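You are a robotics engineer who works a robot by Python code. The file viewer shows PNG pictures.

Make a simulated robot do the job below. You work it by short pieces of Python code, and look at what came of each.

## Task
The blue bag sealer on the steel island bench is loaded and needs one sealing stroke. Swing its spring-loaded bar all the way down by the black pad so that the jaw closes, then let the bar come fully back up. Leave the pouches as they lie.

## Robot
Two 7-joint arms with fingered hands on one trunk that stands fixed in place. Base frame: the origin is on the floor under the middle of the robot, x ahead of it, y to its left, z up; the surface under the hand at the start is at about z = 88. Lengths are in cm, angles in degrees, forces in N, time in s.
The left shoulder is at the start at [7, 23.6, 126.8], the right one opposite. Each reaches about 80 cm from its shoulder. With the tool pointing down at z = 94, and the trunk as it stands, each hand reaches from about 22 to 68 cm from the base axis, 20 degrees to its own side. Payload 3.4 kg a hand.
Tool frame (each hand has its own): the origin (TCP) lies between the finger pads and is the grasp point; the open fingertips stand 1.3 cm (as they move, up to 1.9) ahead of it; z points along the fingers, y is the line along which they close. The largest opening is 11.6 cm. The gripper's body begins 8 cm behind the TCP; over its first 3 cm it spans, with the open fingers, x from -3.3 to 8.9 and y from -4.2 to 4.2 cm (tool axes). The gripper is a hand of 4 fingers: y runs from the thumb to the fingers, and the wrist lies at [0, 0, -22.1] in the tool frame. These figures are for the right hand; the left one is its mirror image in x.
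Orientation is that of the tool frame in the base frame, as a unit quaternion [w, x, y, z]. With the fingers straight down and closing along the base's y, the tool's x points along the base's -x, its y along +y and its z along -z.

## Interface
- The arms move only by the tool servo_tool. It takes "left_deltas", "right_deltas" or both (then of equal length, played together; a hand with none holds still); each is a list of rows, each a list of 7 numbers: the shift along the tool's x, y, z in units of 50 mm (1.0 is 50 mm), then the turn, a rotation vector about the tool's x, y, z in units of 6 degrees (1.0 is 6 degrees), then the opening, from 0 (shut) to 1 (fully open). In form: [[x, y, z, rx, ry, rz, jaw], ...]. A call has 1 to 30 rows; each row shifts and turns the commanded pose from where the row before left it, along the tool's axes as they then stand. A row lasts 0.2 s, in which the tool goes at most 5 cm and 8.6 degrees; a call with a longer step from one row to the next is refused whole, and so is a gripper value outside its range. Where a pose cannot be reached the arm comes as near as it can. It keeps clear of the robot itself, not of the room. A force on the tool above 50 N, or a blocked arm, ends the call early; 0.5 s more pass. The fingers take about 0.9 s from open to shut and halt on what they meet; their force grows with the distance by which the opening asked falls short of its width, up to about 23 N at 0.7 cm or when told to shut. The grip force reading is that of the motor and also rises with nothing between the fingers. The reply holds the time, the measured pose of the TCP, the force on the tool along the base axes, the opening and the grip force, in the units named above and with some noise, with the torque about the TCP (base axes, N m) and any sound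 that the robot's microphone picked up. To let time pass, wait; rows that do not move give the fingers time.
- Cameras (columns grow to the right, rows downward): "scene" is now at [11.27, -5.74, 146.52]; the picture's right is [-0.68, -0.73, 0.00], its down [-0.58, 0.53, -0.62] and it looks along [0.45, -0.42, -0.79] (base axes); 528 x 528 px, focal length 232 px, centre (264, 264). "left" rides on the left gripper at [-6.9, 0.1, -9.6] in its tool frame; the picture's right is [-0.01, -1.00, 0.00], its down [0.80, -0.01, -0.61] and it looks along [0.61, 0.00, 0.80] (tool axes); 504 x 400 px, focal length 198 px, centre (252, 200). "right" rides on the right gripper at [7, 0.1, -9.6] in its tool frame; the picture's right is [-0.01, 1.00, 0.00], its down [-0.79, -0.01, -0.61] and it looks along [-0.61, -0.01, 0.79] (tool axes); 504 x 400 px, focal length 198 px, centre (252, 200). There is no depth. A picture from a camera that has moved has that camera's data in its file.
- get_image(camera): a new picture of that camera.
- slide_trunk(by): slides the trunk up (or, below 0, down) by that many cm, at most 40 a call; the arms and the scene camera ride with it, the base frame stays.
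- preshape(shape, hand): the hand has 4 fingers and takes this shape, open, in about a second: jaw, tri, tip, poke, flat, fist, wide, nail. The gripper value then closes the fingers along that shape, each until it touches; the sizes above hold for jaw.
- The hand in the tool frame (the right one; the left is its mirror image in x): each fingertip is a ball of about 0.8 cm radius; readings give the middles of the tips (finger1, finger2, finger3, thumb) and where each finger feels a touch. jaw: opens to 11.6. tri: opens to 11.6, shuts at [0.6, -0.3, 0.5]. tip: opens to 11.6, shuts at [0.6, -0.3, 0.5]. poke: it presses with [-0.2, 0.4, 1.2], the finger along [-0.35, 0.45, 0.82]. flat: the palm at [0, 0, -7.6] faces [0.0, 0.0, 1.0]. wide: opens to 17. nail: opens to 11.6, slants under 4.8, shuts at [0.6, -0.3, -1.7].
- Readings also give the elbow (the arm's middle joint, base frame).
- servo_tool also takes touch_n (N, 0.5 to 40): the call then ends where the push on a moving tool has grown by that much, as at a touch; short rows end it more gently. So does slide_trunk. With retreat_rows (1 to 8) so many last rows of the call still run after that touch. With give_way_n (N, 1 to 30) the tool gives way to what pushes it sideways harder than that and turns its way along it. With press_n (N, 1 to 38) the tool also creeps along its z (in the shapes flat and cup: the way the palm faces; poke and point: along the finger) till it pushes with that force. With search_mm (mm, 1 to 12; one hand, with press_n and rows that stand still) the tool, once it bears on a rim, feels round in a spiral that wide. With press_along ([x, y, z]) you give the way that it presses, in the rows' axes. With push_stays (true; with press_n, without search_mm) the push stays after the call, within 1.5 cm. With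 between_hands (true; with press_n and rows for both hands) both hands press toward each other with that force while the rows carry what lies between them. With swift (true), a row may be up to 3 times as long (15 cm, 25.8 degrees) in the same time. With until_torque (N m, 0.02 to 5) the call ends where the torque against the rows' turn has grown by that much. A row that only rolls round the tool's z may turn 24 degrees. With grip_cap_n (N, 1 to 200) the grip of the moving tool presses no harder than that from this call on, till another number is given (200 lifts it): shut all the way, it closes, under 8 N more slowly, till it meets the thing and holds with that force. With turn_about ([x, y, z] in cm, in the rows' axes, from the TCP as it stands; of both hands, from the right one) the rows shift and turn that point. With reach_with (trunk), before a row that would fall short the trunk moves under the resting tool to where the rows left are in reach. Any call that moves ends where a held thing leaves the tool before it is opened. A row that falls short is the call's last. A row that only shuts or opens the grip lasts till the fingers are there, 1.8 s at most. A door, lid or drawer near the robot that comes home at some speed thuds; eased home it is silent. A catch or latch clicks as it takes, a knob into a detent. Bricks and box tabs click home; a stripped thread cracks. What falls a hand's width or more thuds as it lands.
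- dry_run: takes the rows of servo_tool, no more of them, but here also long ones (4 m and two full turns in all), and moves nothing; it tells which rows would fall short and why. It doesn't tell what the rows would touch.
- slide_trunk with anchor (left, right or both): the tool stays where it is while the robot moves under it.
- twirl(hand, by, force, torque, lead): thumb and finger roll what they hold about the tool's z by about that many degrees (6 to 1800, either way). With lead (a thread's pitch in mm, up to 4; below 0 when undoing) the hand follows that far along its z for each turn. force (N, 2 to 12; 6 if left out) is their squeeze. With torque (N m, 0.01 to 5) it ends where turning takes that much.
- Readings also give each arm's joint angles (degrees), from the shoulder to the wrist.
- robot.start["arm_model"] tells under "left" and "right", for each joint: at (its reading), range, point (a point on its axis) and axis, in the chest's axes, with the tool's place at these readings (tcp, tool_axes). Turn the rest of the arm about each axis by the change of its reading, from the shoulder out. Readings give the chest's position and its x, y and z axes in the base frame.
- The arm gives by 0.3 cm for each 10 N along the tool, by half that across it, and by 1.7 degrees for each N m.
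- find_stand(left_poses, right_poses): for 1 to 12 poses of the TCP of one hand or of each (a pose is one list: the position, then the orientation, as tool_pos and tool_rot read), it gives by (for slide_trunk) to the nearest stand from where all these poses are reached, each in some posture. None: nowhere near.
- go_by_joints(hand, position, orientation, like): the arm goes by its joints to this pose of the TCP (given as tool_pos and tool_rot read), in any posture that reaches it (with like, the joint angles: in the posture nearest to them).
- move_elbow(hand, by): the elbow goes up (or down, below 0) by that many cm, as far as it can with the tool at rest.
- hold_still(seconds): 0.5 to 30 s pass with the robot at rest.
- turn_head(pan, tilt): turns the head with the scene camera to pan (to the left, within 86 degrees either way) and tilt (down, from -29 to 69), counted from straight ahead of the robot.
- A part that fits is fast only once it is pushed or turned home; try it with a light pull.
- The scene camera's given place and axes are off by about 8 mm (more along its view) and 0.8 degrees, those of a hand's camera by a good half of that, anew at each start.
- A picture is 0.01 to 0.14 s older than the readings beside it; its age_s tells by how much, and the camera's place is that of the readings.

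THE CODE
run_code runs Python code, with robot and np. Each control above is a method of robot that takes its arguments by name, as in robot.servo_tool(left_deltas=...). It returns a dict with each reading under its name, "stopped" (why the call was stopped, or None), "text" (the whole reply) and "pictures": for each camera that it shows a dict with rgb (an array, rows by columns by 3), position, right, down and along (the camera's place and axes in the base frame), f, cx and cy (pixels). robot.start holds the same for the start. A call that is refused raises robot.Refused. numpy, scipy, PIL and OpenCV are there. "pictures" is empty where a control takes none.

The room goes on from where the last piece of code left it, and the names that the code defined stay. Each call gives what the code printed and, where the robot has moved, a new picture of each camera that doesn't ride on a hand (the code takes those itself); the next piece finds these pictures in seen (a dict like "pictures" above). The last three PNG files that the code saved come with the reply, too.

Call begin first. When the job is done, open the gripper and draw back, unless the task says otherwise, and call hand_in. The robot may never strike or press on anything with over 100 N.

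Request:
begin()

```text
The code runs in /workdir/runs/start0.
clock: 0.0
left_tool_pos: [41.13, -3.54, 128.78]
left_tool_rot: [-0.001, -0.001, 1.0, 0.0]
left_ft_force: [0.9, -0.9, 0.2]
left_torque: [0.01, 0.02, -0.01]
left_grip_width: 11.59
left_gripper_force: 0.0
left_shape: jaw
left_fingertips: [[-1.88, 6.6, 0.63], [1.91, 6.56, 0.56], [1.96, -6.59, 0.54], [-1.89, -6.59, 0.4]]
left_joint angles: [123.7, 6.1, -87.6, 74.2, -58.7, 103.9, -17.2]
left_elbow: [29.71, 23.74, 141.92]
right_tool_pos: [27.32, -30.93, 138.66]
right_tool_rot: [0.0, 0.0, 1.0, 0.001]
right_ft_force: [0.1, 0.0, -0.5]
right_torque: [-0.02, -0.02, -0.02]
right_grip_width: 11.6
right_gripper_force: 0.1
right_shape: jaw
right_fingertips: [[1.94, 6.64, 0.5], [-1.88, 6.57, 0.52], [-1.93, -6.61, 0.49], [1.91, -6.63, 0.42]]
right_joint angles: [22.5, 140.3, 17.1, 103.9, -28.8, 110.6, 113.5]
right_elbow: [1.36, -40.2, 147.88]
trunk travel left (down, up): [-77.5, 16.5]
chest position: [0.23, -0.15, 126.81]
chest axes: [[1.0, 0.0004, -0.0018], [-0.0004, 1.0, 0.0012], [0.0018, -0.0012, 1.0]]
head pan, tilt: [-42.8, 51.7]
at 0 s; pictures: scene
```

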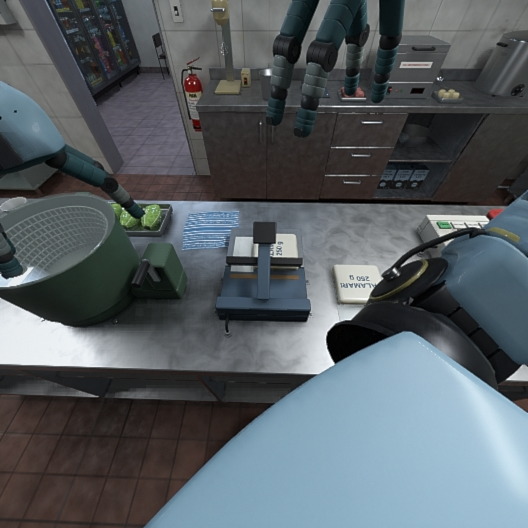

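```python
from PIL import Image
import json
def save(p,name,scale=2,crop=None):
    im=Image.fromarray(p['rgb'])
    if crop: im=im.crop(crop)
    im=im.resize((int(im.width*scale),int(im.height*scale)),Image.LANCZOS)
    im.save(name)
print(robot.start.keys())
print(robot.start['arm_model'])
P={}
for c in ['scene','left','right']:
    r=robot.get_image(camera=c)
    p=r['pictures'][c]; P[c]=p
    print(c,{k:v for k,v in p.items() if k!='rgb'})
save(P['scene'],'s.png',5,(170,180,370,360))
save(P['left'],'l.png');save(P['right'],'r.png')
```

```text
dict_keys(['stopped', 'text', 'clock', 'left_tool_pos', 'left_tool_rot', 'left_ft_force', 'left_torque', 'left_grip_width', 'left_gripper_force', 'left_shape', 'left_fingertips', 'left_joint angles', 'left_elbow', 'right_tool_pos', 'right_tool_rot', 'right_ft_force', 'right_torque', 'right_grip_width', 'right_gripper_force', 'right_shape', 'right_fingertips', 'right_joint angles', 'right_elbow', 'trunk travel left (down, up)', 'chest position', 'chest axes', 'head pan, tilt', 'pictures', 'arm_model'])
{'left': {'at': [123.68, 6.08, -87.57, 74.21, -58.68, 103.87, -17.18], 'range': [[-66.0, 170.0], [-23.0, 147.0], [-147.0, 147.0], [2.0, 144.0], [-164.0, 164.0], [-115.0, 115.0], [-172.0, 172.0]], 'point': [[6.77, 17.07, 0.0], [6.77, 23.76, -0.01], [13.55, 24.63, 4.53], [29.56, 23.83, 15.38], [34.58, 15.89, 19.19], [40.5, -3.24, 24.18], [40.51, -3.25, 18.68]], 'axis': [[0.0, -1.0, 0.0012], [-0.556, 0.001, 0.8312], [-0.8265, -0.1065, -0.5528], [0.5592, -0.0431, -0.8279], [-0.2868, 0.9269, -0.2421], [0.9552, 0.2961, 0.0018], [-0.0025, 0.0018, 1.0]], 'slides': [False, False, False, False, False, False, False], 'tcp': [40.55, -3.27, 2.04], 'tool_axes': [[-1.0, -0.0008, -0.0025], [-0.0008, 1.0, -0.0018], [0.0025, -0.0018, -1.0]]}, 'right':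 {'at': [22.5, 140.34, 17.09, 103.94, -28.84, 110.57, 113.48], 'range': [[-66.0, 170.0], [-23.0, 147.0], [-147.0, 147.0], [2.0, 144.0], [-164.0, 164.0], [-115.0, 115.0], [-172.0, 172.0]], 'point': [[6.77, -16.77, 0.04], [6.77, -23.46, 0.05], [4.34, -28.69, 5.89], [1.0, -40.24, 21.06], [9.07, -38.22, 26.84], [26.77, -30.51, 34.13], [26.78, -30.52, 28.63]], 'axis': [[0.0, -1.0, 0.0012], [-0.9232, -0.0005, -0.3844], [-0.2959, -0.6373, 0.7115], [-0.5058, 0.7364, 0.4493], [0.8577, 0.3738, 0.353], [-0.3987, 0.9171, -0.0024], [0.0026, -0.0015, -1.0]], 'slides': [False, False, False, False, False, False, False], 'tcp': [26.83, -30.54, 11.98], 'tool_axes': [[-1.0, -0.0003, -0.0025], [-0.0003, 1.0, -0.0015], [0.0026, -0.0015, -1.0]]}}
scene {'position': array([ 11.27,  -5.74, 146.52]), 'right': array([-6.794e-01, -7.337e-01,  3.000e-04]), 'down': array([-0.5772,  0.5342, -0.6176]), 'along': array([ 0.4529, -0.4198, -0.7865]), 'f': 232.3, 'cx': 264.0, 'cy': 264.0, 'age_s': 0.102}
left {'position': array([ 47.82,  -3.7 , 138.1 ]), 'right': array([ 1.030e-02, -9.999e-01, -9.000e-04]), 'down': array([-0.7948, -0.0088,  0.6069]), 'along': array([-0.6069, -0.0055, -0.7948]), 'f': 198.0, 'cx': 252.0, 'cy': 200.0, 'age_s': 0.105}
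right {'position': array([ 20.29, -30.89, 148.3 ]), 'right': array([0.0082, 1.    , 0.0024]), 'down': array([ 0.7955, -0.008 ,  0.6059]), 'along': array([ 0.6059, -0.003 , -0.7955]), 'f': 198.0, 'cx': 252.0, 'cy': 200.0, 'age_s': 0.097}
at 0 s; pictures: s.png, l.png, r.png
```

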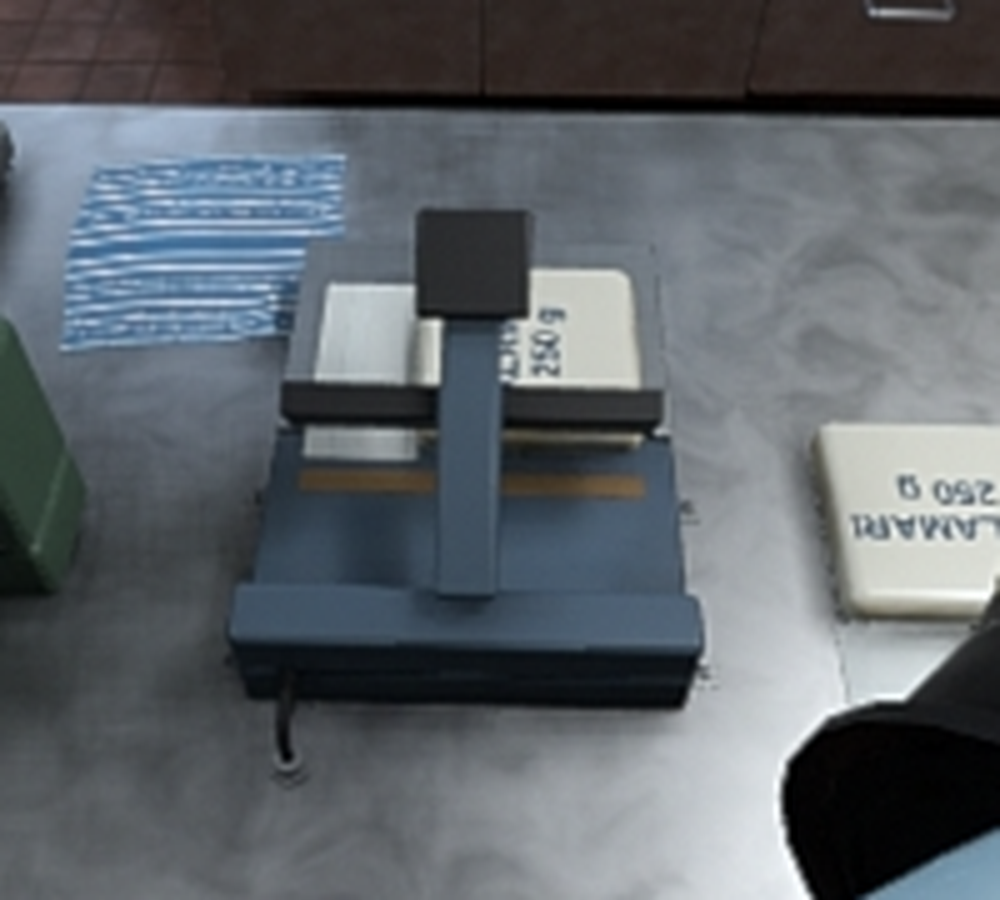

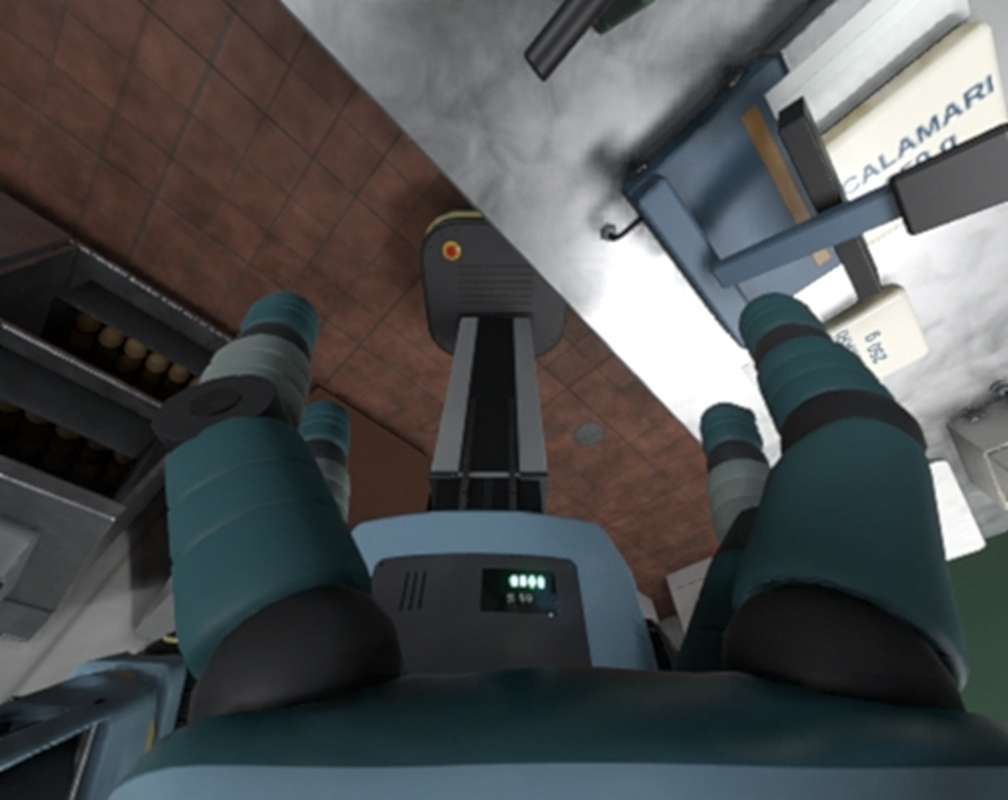

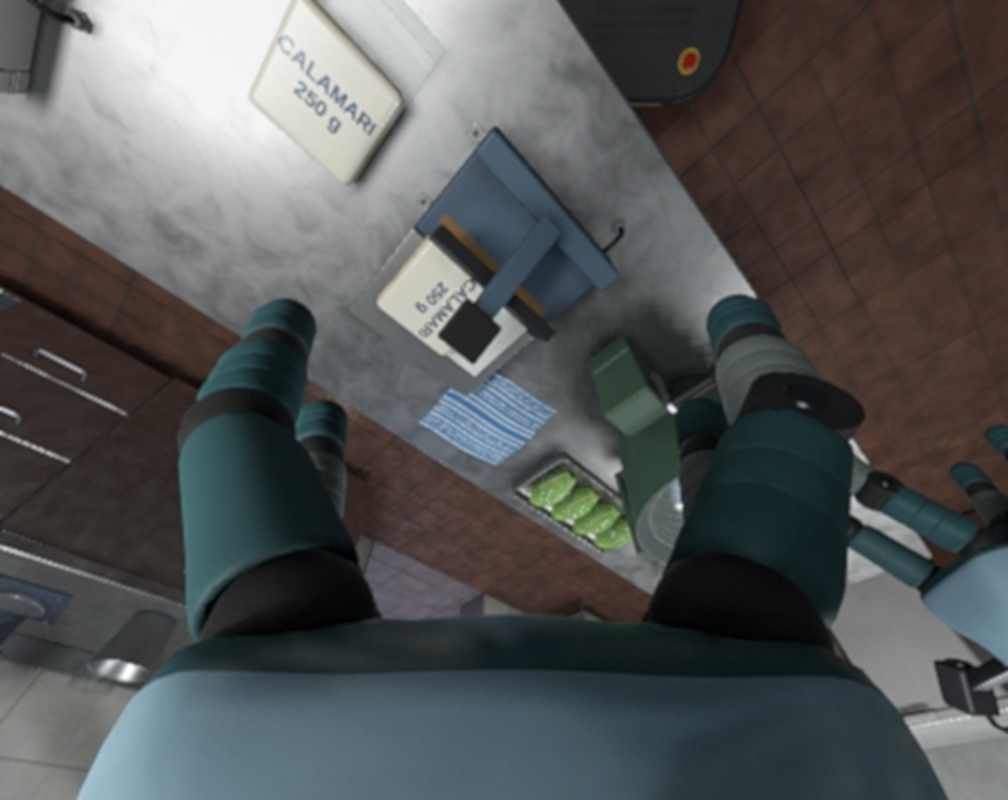

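```python
save(P['right'],'r.png',8,(180,55,320,200))
save(P['left'],'l.png',5,(304,0,504,200))
save(P['scene'],'s.png',9,(210,215,320,330))
```

```text
at 0 s; pictures: r.png, l.png, s.png
```

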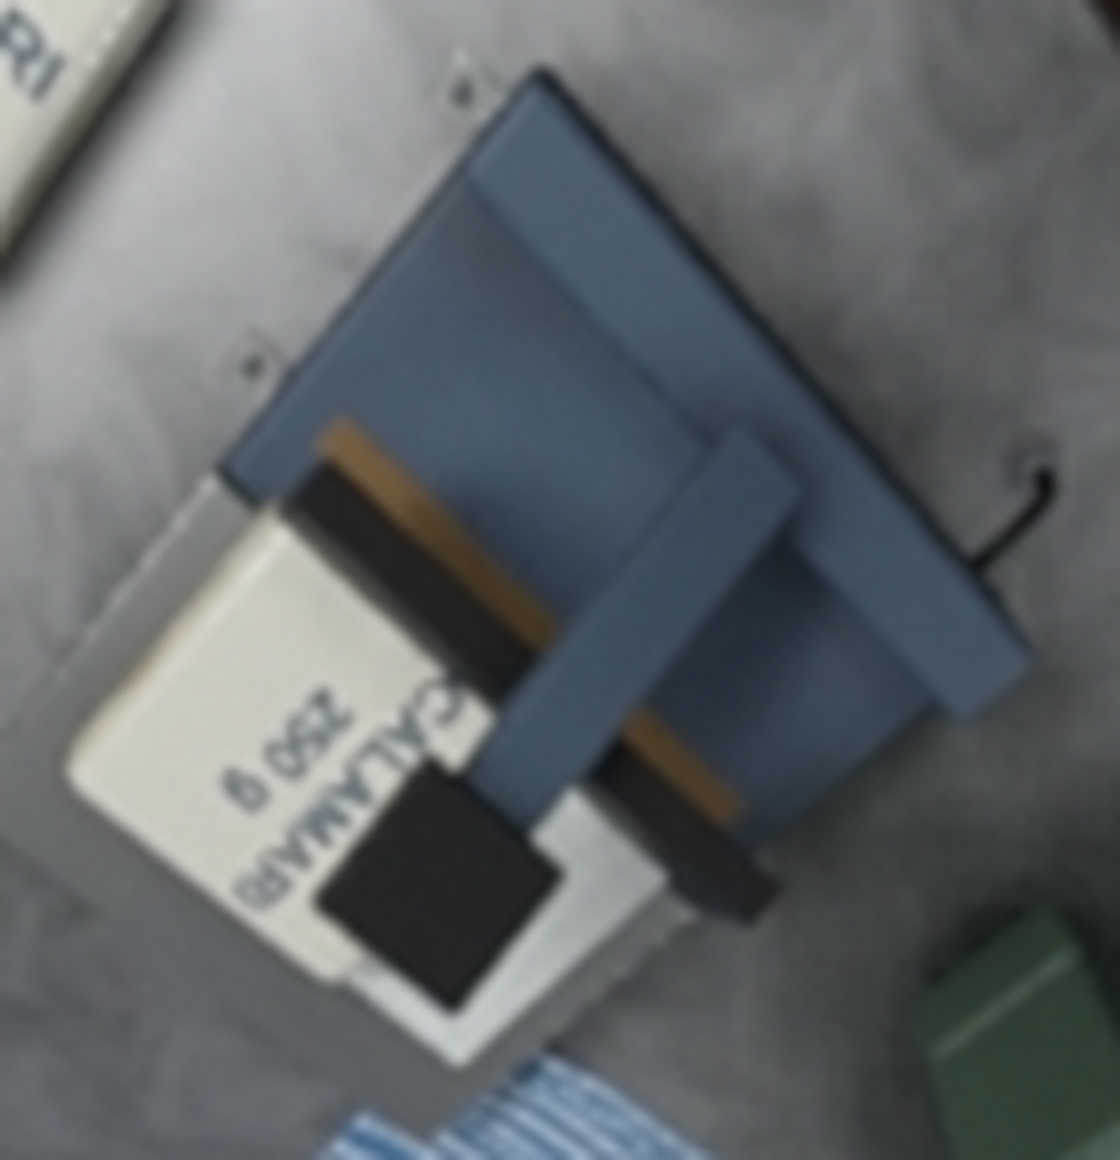

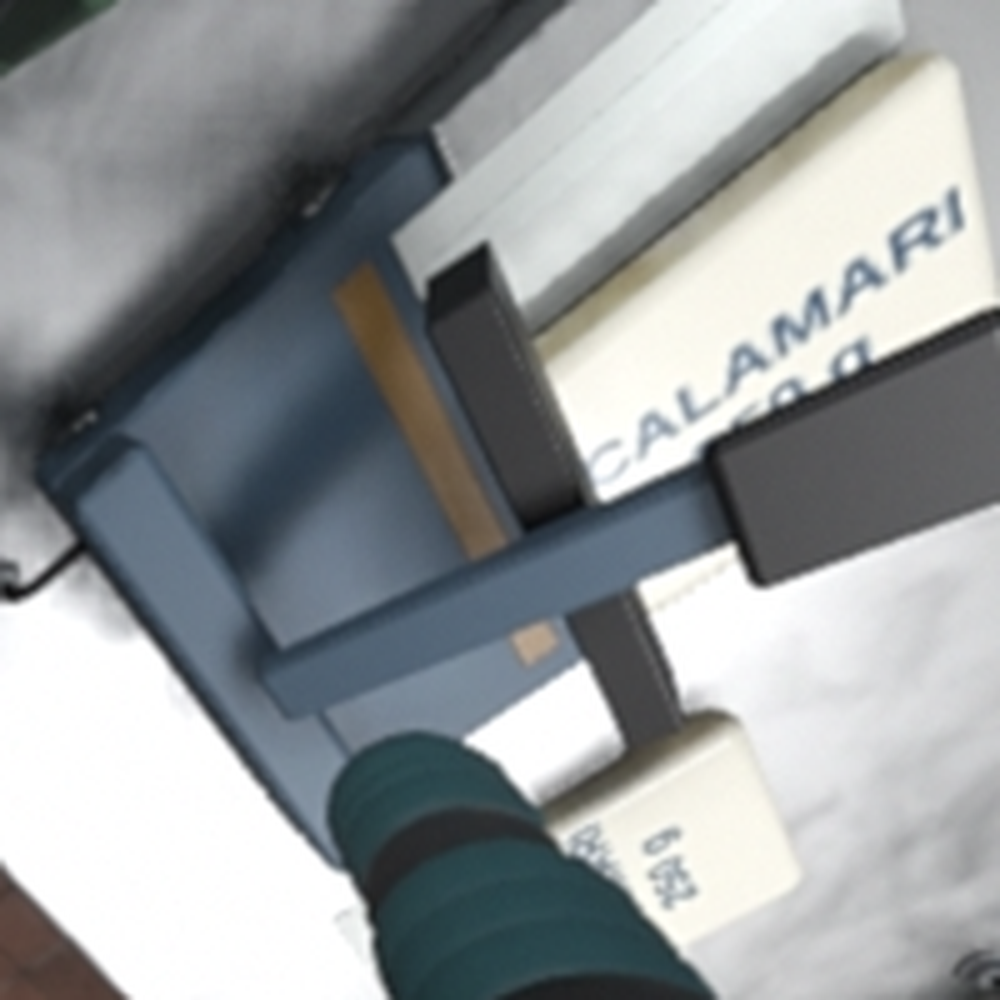

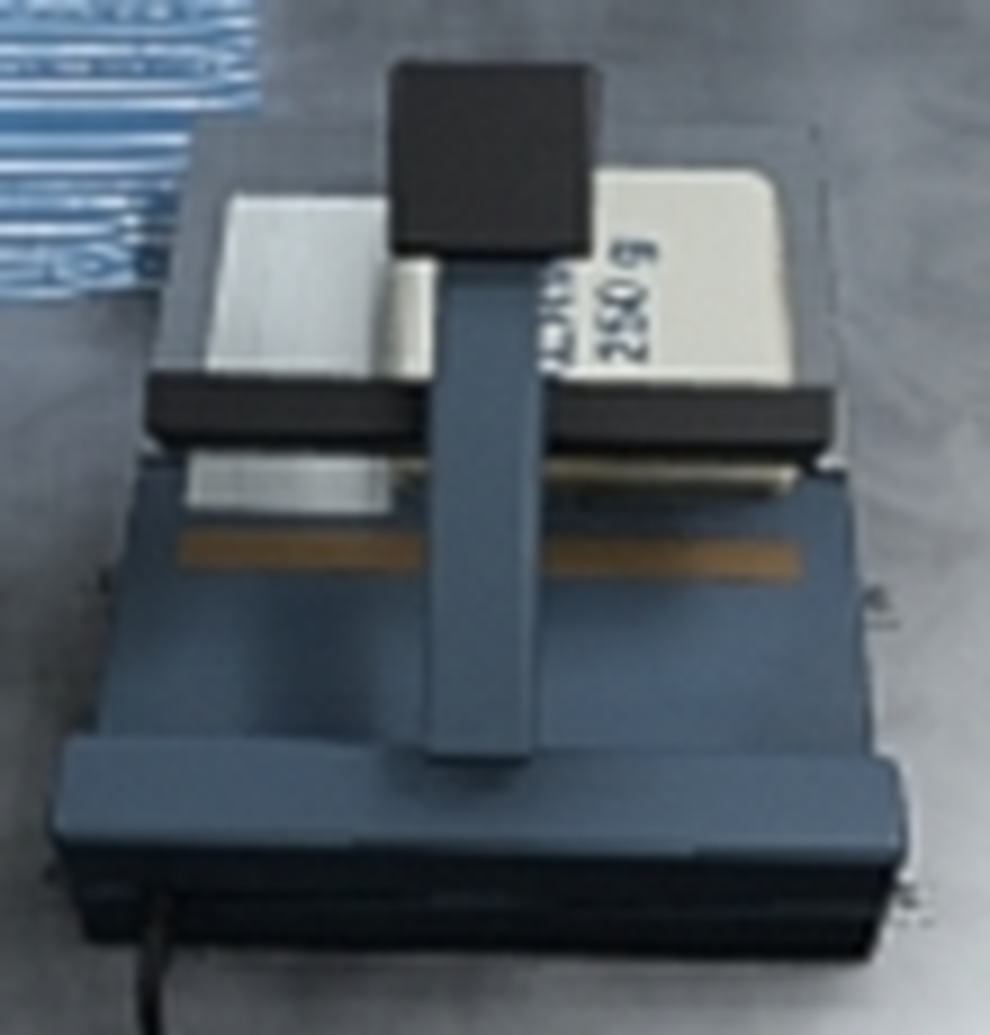

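```python
def ray(p,u,v):
    d=p['along']+p['right']*(u-p['cx'])/p['f']+p['down']*(v-p['cy'])/p['f']
    return np.array(p['position'],float),d/np.linalg.norm(d)
def tri(obs):
    A=np.zeros((3,3));b=np.zeros(3);rs=[ray(*o) for o in obs]
    for o,d in rs:
        M=np.eye(3)-np.outer(d,d);A+=M;b+=M@o
    x=np.linalg.solve(A,b)
    return x,[round(float(np.linalg.norm(np.cross(x-o,d))),2) for o,d in rs]
def proj(p,x):
    d=np.array(x)-p['position'];z=d@p['along']
    return np.array([p['cx']+p['f']*(d@p['right'])/z,p['cy']+p['f']*(d@p['down'])/z])
R_=lambda u,v:(P['right'],180+u/8,55+v/8)
L_=lambda u,v:(P['left'],304+u/5,v/5)
S_=lambda u,v:(P['scene'],210+u/9,215+v/9)
pts={
'padNL':[R_(565,877),L_(718,455),S_(390,245)],
'padNR':[R_(428,762),L_(765,585),S_(592,248)],
'padFL':[R_(455,1013),S_(392,63)],
'padFR':[R_(314,900),S_(597,65)],
'rootL':[R_(803,490),L_(265,672),S_(428,755)],
'rootR':[R_(742,425),L_(290,717),S_(530,757)],
'stripNL':[R_(745,802),L_(333,290),S_(178,568)],
'stripNR':[R_(340,415),L_(525,667),S_(800,580)],
'stripFR':[R_(315,443),L_(557,648),S_(798,545)],
'jawNL':[R_(780,885),L_(430,320),S_(147,425)],
'jawFL':[R_(752,922),L_(490,280),S_(150,375)],
'backNL':[R_(1032,662),L_(80,500),S_(55,832)],
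'backFL':[R_(962,722),L_(140,445),S_(68,738)],
'backNR':[R_(538,75),S_(900,858)],
'backFR':[R_(468,170),S_(893,762)],
'baseFR':[R_(220,470),S_(845,472)],
'cable':[R_(1040,470),L_(10,580),(P['scene'],170+288/5,180+765/5)],
}
X={}
for k,o in pts.items():
    X[k],e=tri(o);print(k,X[k].round(1),e)
```

```text
padNL [ 42.8 -31.5 104.8] [0.29, 1.06, 0.8]
padNR [ 39.1 -35.6 104.6] [0.34, 1.0, 0.72]
padFL [ 46.7 -34.8 105.9] [0.04, 0.04]
padFR [ 42.4 -38.8 106.3] [0.12, 0.12]
rootL [ 33.5 -24.4  97.2] [0.47, 1.21, 0.83]
rootR [ 31.6 -26.3  97. ] [0.43, 1.06, 0.74]
stripNL [ 46.2 -24.9  92.1] [0.4, 1.17, 0.82]
stripNR [ 32.3 -38.9  92.3] [0.35, 1.09, 0.78]
stripFR [ 33.2 -39.8  92.4] [0.38, 1.12, 0.77]
jawNL [ 45.6 -24.5 100. ] [0.44, 1.08, 0.69]
jawFL [ 46.7 -25.4 100.7] [0.44, 1.13, 0.74]
backNL [ 39.5 -16.   95.3] [0.5, 1.19, 0.85]
backFL [ 41.5 -17.9  95.4] [0.37, 1.03, 0.79]
backNR [ 22.9 -31.9  94.7] [0.07, 0.07]
backFR [ 25.1 -34.   94.7] [0.16, 0.16]
baseFR [ 34.  -42.9  91.5] [0.08, 0.08]
cable [ 34.9 -15.1  89.2] [0.59, 1.41, 0.96]
at 0 s; pictures: none, as the robot has not moved
```

```python
from scipy.spatial.transform import Rotation as Rot
def q2R(q): return Rot.from_quat([q[1],q[2],q[3],q[0]])
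def R2q(R):
    q=R.as_quat();return [q[3],q[0],q[1],q[2]]
RD=q2R([0,0,1,0])
def Rz(a): return Rot.from_euler('z',a,degrees=True)
last=robot.start
def rows_path(p0,R0,poses,jaw):
    rows=[];p=np.array(p0,float);R=R0
    for p1,R1 in poses:
        d=R.inv().apply(np.array(p1)-p)/5.0
        w=(R.inv()*R1).as_rotvec(degrees=True)/6.0
        rows.append([*map(float,d),*map(float,w),float(jaw)])
        p=np.array(p1,float);R=R1
    return rows
def line(p0,R0,p1,R1,step=2.5,astep=6):
    p0=np.array(p0,float);p1=np.array(p1,float)
    w=(R0.inv()*R1).as_rotvec()
    n=max(1,int(np.ceil(max(np.linalg.norm(p1-p0)/step,np.degrees(np.linalg.norm(w))/astep))))
    return [(p0+(p1-p0)*i/n,R0*Rot.from_rotvec(w*i/n)) for i in range(1,n+1)]
def cur(h='right'): return np.array(last[h+'_tool_pos']),q2R(last[h+'_tool_rot'])
def show(r,h='right'):
    print('stopped',r['stopped'],'t',r['clock'],'pos',r[h+'_tool_pos'],'rot',r[h+'_tool_rot'],'F',r[h+'_ft_force'],'T',r[h+'_torque'],'w',r[h+'_grip_width'],'elbow',r[h+'_elbow'])
def move(p1,R1,jaw,h='right',step=2.5,astep=6,dry=False,**kw):
    global last
    p0,R0=cur(h)
    rows=rows_path(p0,R0,line(p0,R0,p1,R1,step,astep),jaw)
    if dry:
        r=robot.dry_run(**{h+'_deltas':rows});print(r['text']);return r
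    r=robot.servo_tool(**{h+'_deltas':rows},**kw);last=r;show(r,h);return r
move([31,-44,122],Rz(45)*RD,1,dry=True)
move([42.7,-35.2,115],Rz(-45)*RD,1,dry=True)
move([42.7,-35.2,115],Rz(45)*RD,1,dry=True)
move([44.5,-37,98],Rz(45)*RD,1,dry=True)
```

```text
every row is in reach
right fingertips at the last pose, as now bent (base frame): [[24.9, -40.5, 121.5], [27.6, -37.8, 121.5], [36.9, -47.2, 121.6], [34.2, -49.8, 121.6]]
every row is in reach
right fingertips at the last pose, as now bent (base frame): [[45.9, -29.0, 114.5], [48.6, -31.7, 114.5], [39.2, -41.0, 114.6], [36.6, -38.4, 114.6]]
every row is in reach
right fingertips at the last pose, as now bent (base frame): [[36.6, -31.7, 114.6], [39.3, -29.0, 114.6], [48.6, -38.4, 114.6], [45.9, -41.0, 114.6]]
every row is in reach
right fingertips at the last pose, as now bent (base frame): [[38.4, -33.6, 97.5], [41.0, -30.9, 97.5], [50.4, -40.2, 97.5], [47.7, -42.9, 97.6]]
at 0 s; pictures: scene
```

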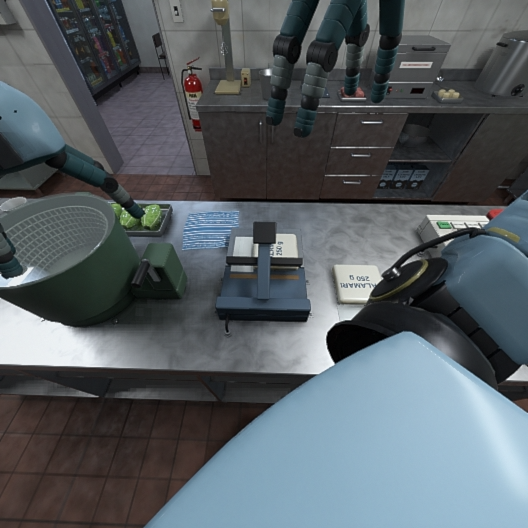

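```python
r=move([26,-44,114],Rz(45)*RD,1,touch_n=None) if False else move([26,-44,114],Rz(45)*RD,1)
p=robot.get_image(camera='right')['pictures']['right'];P['r2']=p
save(p,'r.png',2.5)
print({k:v for k,v in p.items() if k!='rgb'})
```

```text
stopped None t 4.0 pos [26.11, -43.77, 114.22] rot [-0.003, -0.384, 0.923, -0.001] F [0.0, -0.5, -0.4] T [0.02, 0.0, 0.01] w 11.6 elbow [-4.27, -47.0, 136.54]
{'position': array([ 21.06, -48.6 , 124.06]), 'right': array([-0.7026,  0.7116, -0.0009]), 'down': array([0.5669, 0.5604, 0.6038]), 'along': array([ 0.4301,  0.4238, -0.797 ]), 'f': 198.0, 'cx': 252.0, 'cy': 200.0, 'age_s': 0.099}
at 4 s; pictures: scene, r.png
```

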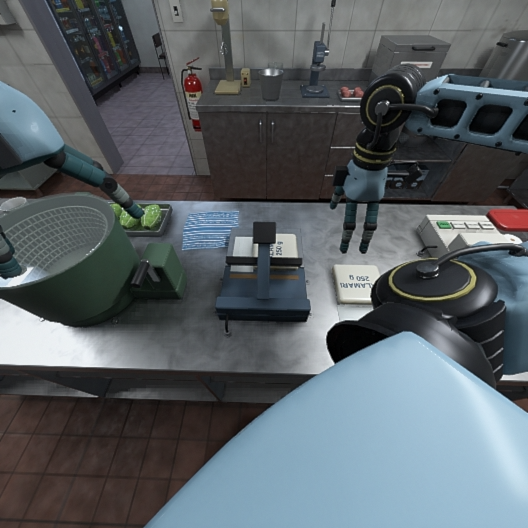

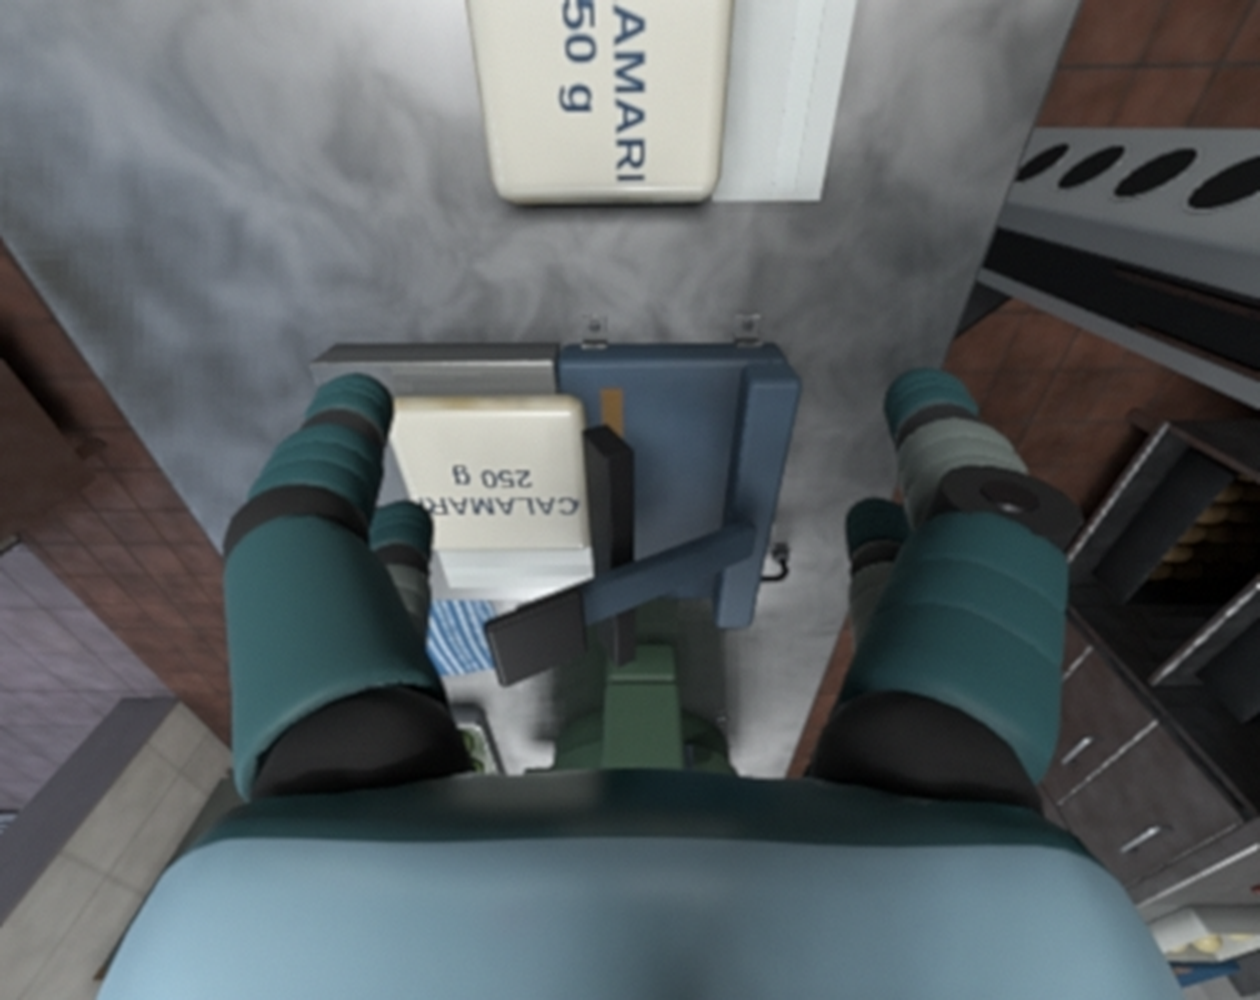

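```python
save(P['r2'],'r.png',7,(180,120,330,285))
```

```text
at 4 s; pictures: r.png
```

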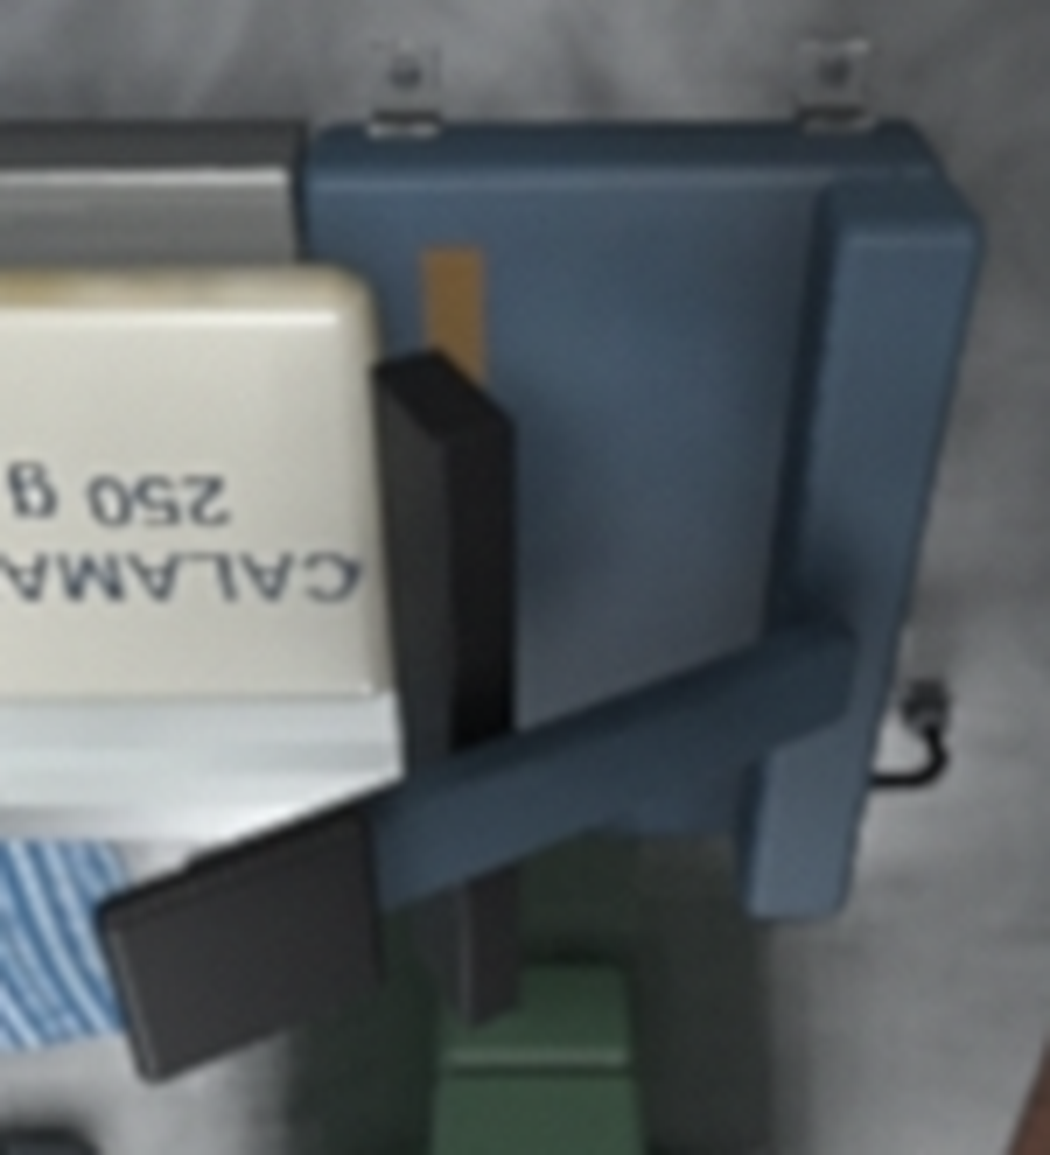

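```python
Q_=lambda u,v:(P['r2'],180+u/7,120+v/7)
add={'padNL':Q_(385,980),'padNR':Q_(368,815),'padFL':Q_(152,1082),'padFR':Q_(108,920),'rootL':Q_(845,718),'rootR':Q_(857,645),
'stripNR':Q_(484,247),'stripFR':Q_(424,249),'jawNL':Q_(520,1005),'jawFL':Q_(470,1025),'backNL':Q_(840,915),'backFL':Q_(752,917),'backNR':Q_(975,238),'backFR':Q_(838,238),'baseFR':Q_(308,180)}
pts['jawNR']=[S_(833,445)];add['jawNR']=Q_(514,425)
pts['jawFR']=[S_(835,390)];add['jawFR']=Q_(443,445)
a=np.array([np.cos(np.radians(-45)),np.sin(np.radians(-45)),0]);b=np.cross([0,0,1],a)
for k,o in add.items():
    x,e=tri(pts[k]+[o])
    o2=[q for q in pts[k] if q[0] is not P['left']]+[o]
    x2,e2=tri(o2)
    X[k]=x2
    print(k,x.round(1),e,'| no left',x2.round(1),e2,'a,b',round(x2@a,1),round(x2@b,1))
```

```text
padNL [ 42.7 -31.6 104.6] [0.27, 1.2, 0.65, 0.45] | no left [ 42.8 -31.2 104. ] [0.2, 0.1, 0.11] a,b 52.4 8.2
padNR [ 39.  -35.5 104.4] [0.29, 1.16, 0.55, 0.52] | no left [ 38.9 -35.3 104. ] [0.29, 0.13, 0.18] a,b 52.5 2.6
padFL [ 46.4 -34.6 106.4] [0.13, 0.16, 0.1] | no left [ 46.4 -34.6 106.4] [0.13, 0.16, 0.1] a,b 57.3 8.3
padFR [ 42.3 -38.6 106.6] [0.11, 0.15, 0.05] | no left [ 42.3 -38.6 106.6] [0.11, 0.15, 0.05] a,b 57.2 2.6
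rootL [ 33.4 -24.3  97.2] [0.39, 1.33, 0.73, 0.45] | no left [ 33.3 -23.8  96.8] [0.3, 0.17, 0.14] a,b 40.4 6.7
rootR [ 31.5 -26.2  97.2] [0.32, 1.16, 0.68, 0.37] | no left [ 31.4 -25.8  96.8] [0.29, 0.23, 0.1] a,b 40.4 3.9
stripNR [ 32.2 -38.9  92.2] [0.32, 1.2, 0.66, 0.46] | no left [ 32.1 -38.6  91.5] [0.26, 0.08, 0.19] a,b 50.0 -4.6
stripFR [ 33.1 -39.9  92.3] [0.37, 1.2, 0.68, 0.32] | no left [ 33.1 -39.6  91.4] [0.14, 0.1, 0.05] a,b 51.4 -4.6
jawNL [ 45.5 -24.4 100.1] [0.3, 1.21, 0.59, 0.39] | no left [ 45.4 -24.   99.8] [0.16, 0.15, 0.05] a,b 49.1 15.1
jawFL [ 46.5 -25.3 100.7] [0.32, 1.24, 0.64, 0.38] | no left [ 46.4 -25.  100.4] [0.18, 0.2, 0.05] a,b 50.5 15.2
backNL [ 39.4 -15.9  95.5] [0.39, 1.29, 0.79, 0.35] | no left [ 39.3 -15.4  95.1] [0.32, 0.33, 0.08] a,b 38.6 16.9
backFL [ 41.4 -17.8  95.5] [0.28, 1.12, 0.73, 0.35] | no left [ 41.4 -17.4  95.1] [0.33, 0.29, 0.11] a,b 41.6 17.0
backNR [ 22.9 -31.8  94.7] [0.06, 0.07, 0.01] | no left [ 22.9 -31.8  94.7] [0.06, 0.07, 0.01] a,b 38.7 -6.3
backFR [ 25.1 -34.   94.6] [0.16, 0.17, 0.02] | no left [ 25.1 -34.   94.6] [0.16, 0.17, 0.02] a,b 41.8 -6.3
baseFR [ 33.9 -42.9  91.5] [0.17, 0.03, 0.19] | no left [ 33.9 -42.9  91.5] [0.17, 0.03, 0.19] a,b 54.3 -6.3
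jawNR [ 31.5 -37.9  99.6] [0.07, 0.07] | no left [ 31.5 -37.9  99.6] [0.07, 0.07] a,b 49.1 -4.5
jawFR [ 32.5 -39.  100.4] [0.1, 0.1] | no left [ 32.5 -39.  100.4] [0.1, 0.1] a,b 50.5 -4.6
at 4 s; pictures: none, as the robot has not moved
```

```python
r=robot.preshape(shape='fist',hand='right');last=r;print(r['text'])
p=robot.get_image(camera='right')['pictures']['right'];save(p,'r.png',2)
p=robot.get_image(camera='scene')['pictures']['scene'];save(p,'s.png',7,(310,140,420,270))
```

```text
clock: 5.5
left_tool_pos: [41.11, -3.53, 128.8]
left_tool_rot: [-0.001, -0.001, 1.0, 0.001]
left_ft_force: [0.0, -0.6, 0.8]
left_torque: [0.0, -0.02, -0.02]
left_grip_width: 11.59
left_gripper_force: 0.0
left_shape: jaw
left_fingertips: [[-1.88, 6.6, 0.63], [1.91, 6.56, 0.56], [1.96, -6.59, 0.54], [-1.89, -6.59, 0.4]]
left_joint angles: [123.7, 6.2, -87.6, 74.2, -58.6, 104.0, -17.2]
left_elbow: [29.71, 23.74, 141.92]
right_tool_pos: [26.11, -43.79, 114.22]
right_tool_rot: [-0.003, -0.384, 0.923, -0.001]
right_ft_force: [0.2, 0.7, -0.2]
right_torque: [0.01, -0.02, 0.02]
right_grip_width: 0.02
right_gripper_force: 0.2
right_shape: fist
right_fingertips: [[1.93, -2.02, -0.49], [-1.86, 0.71, 1.05], [-1.82, -0.22, 1.04], [1.88, -2.63, 1.25]]
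right_joint angles: [56.6, 127.4, -48.0, 131.3, -66.3, 87.6, 55.6]
right_elbow: [-4.27, -47.0, 136.54]
trunk travel left (down, up): [-77.5, 16.5]
chest position: [0.23, -0.15, 126.86]
chest axes: [[1.0, 0.0, -0.0016], [0.0, 1.0, 0.0016], [0.0016, -0.0016, 1.0]]
head pan, tilt: [-42.8, 51.7]
at 6 s; pictures: scene, r.png, s.png
```

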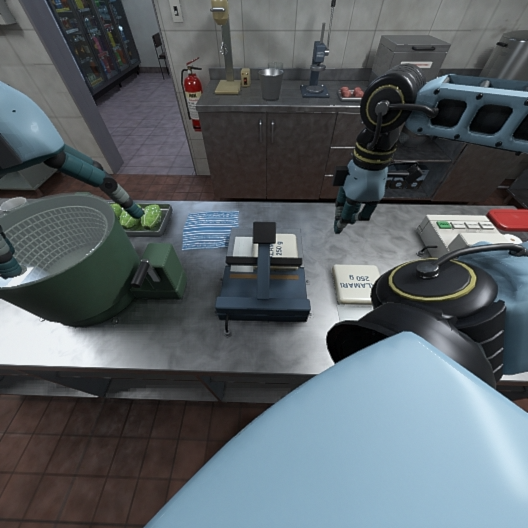

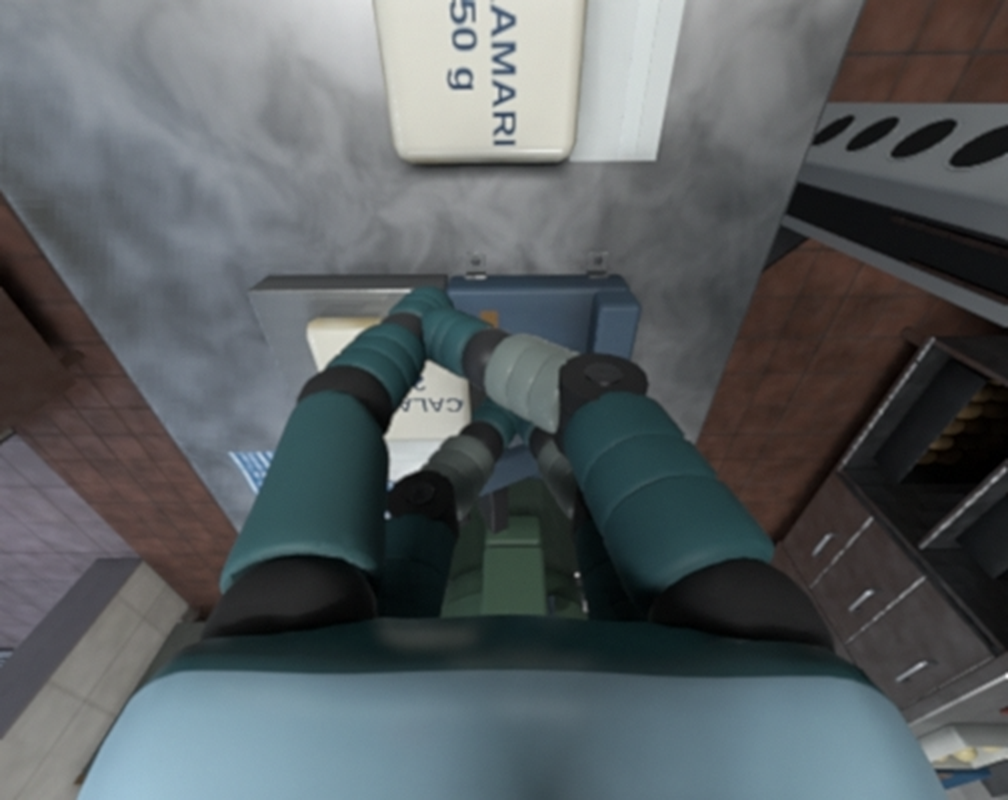

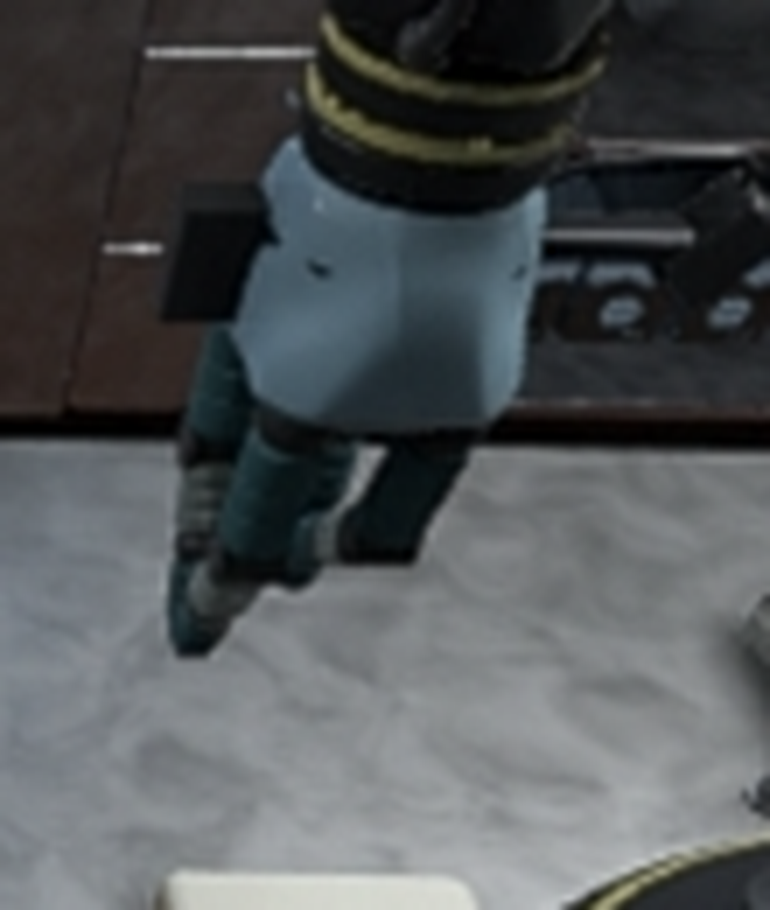

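```python
r=robot.preshape(shape='jaw',hand='right');last=r
r=robot.servo_tool(right_deltas=[[0,0,0,0,0,0,0]]*3);last=r
print(r['right_fingertips'],r['right_gripper_force'])
def W(aa,z,bb=5.42): return a*aa+b*bb+np.array([0,0,z])
H=W(40.6,96.0)
def Rb(th): # bar raised by th degrees
    return Rot.from_rotvec(-b*np.radians(th))
th0=27.5
n0=Rb(th0).apply([0,0,1]);print(n0@a,n0[2])
C=W(54.85,105.25)
R0=Rb(th0)*Rz(45)*RD
print(R0.as_matrix().round(2))
move([26,-44,119],Rz(45)*RD,0)
move(C+n0*10,R0,0,dry=True)
```

```text
[[1.82, 0.57, 0.53], [-1.86, 0.39, 0.43], [-1.9, -0.48, 0.4], [1.91, -0.3, 0.43]] 22.5
-0.46174861323503397 0.8870108331782216
[[-0.71 -0.63  0.33]
 [-0.71  0.63 -0.33]
 [-0.   -0.46 -0.89]]
stopped None t 12.6 pos [25.81, -44.03, 119.03] rot [0.002, -0.384, 0.923, 0.002] F [0.5, 0.5, 0.6] T [0.0, 0.03, -0.02] w 0.01 elbow [-4.38, -46.07, 137.02]
every row is in reach
right fingertips at the last pose, as now bent (base frame): [[37.8, -32.9, 113.2], [40.6, -30.4, 113.4], [41.2, -30.9, 113.8], [38.3, -33.5, 113.7]]
at 13 s; pictures: scene
```

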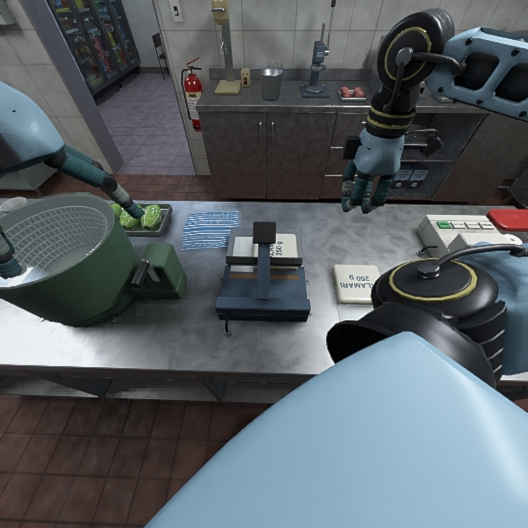

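```python
move(C+n0*10,R0,0)
move(C+n0*4.5,R0,0,step=1.2,touch_n=4)
from PIL import ImageDraw
def look(cams=('right','left'),marks=()):
    for c in cams:
        p=robot.get_image(camera=c)['pictures'][c];P[c+'_now']=p
        im=Image.fromarray(p['rgb']);s=2.2
        im=im.resize((int(im.width*s),int(im.height*s)),Image.LANCZOS);d=ImageDraw.Draw(im)
        for m in marks:
            u,v=proj(p,m)*s;d.ellipse([u-3,v-3,u+3,v+3],outline='red')
        im.save(c+'.png')
look(marks=[X[k] for k in ['padNL','padNR','padFL','padFR']]+[C])
```

```text
stopped None t 14.9 pos [39.54, -31.73, 114.03] rot [0.088, -0.368, 0.899, -0.222] F [0.9, -0.9, 0.2] T [0.02, 0.03, -0.02] w 0.01 elbow [12.31, -46.33, 141.4]
stopped None t 17.5 pos [41.09, -33.65, 109.26] rot [0.093, -0.374, 0.896, -0.218] F [-0.1, 0.1, 1.0] T [0.0, -0.02, 0.0] w 0.01 elbow [13.64, -47.08, 139.72]
at 18 s; pictures: scene, right.png, left.png
```

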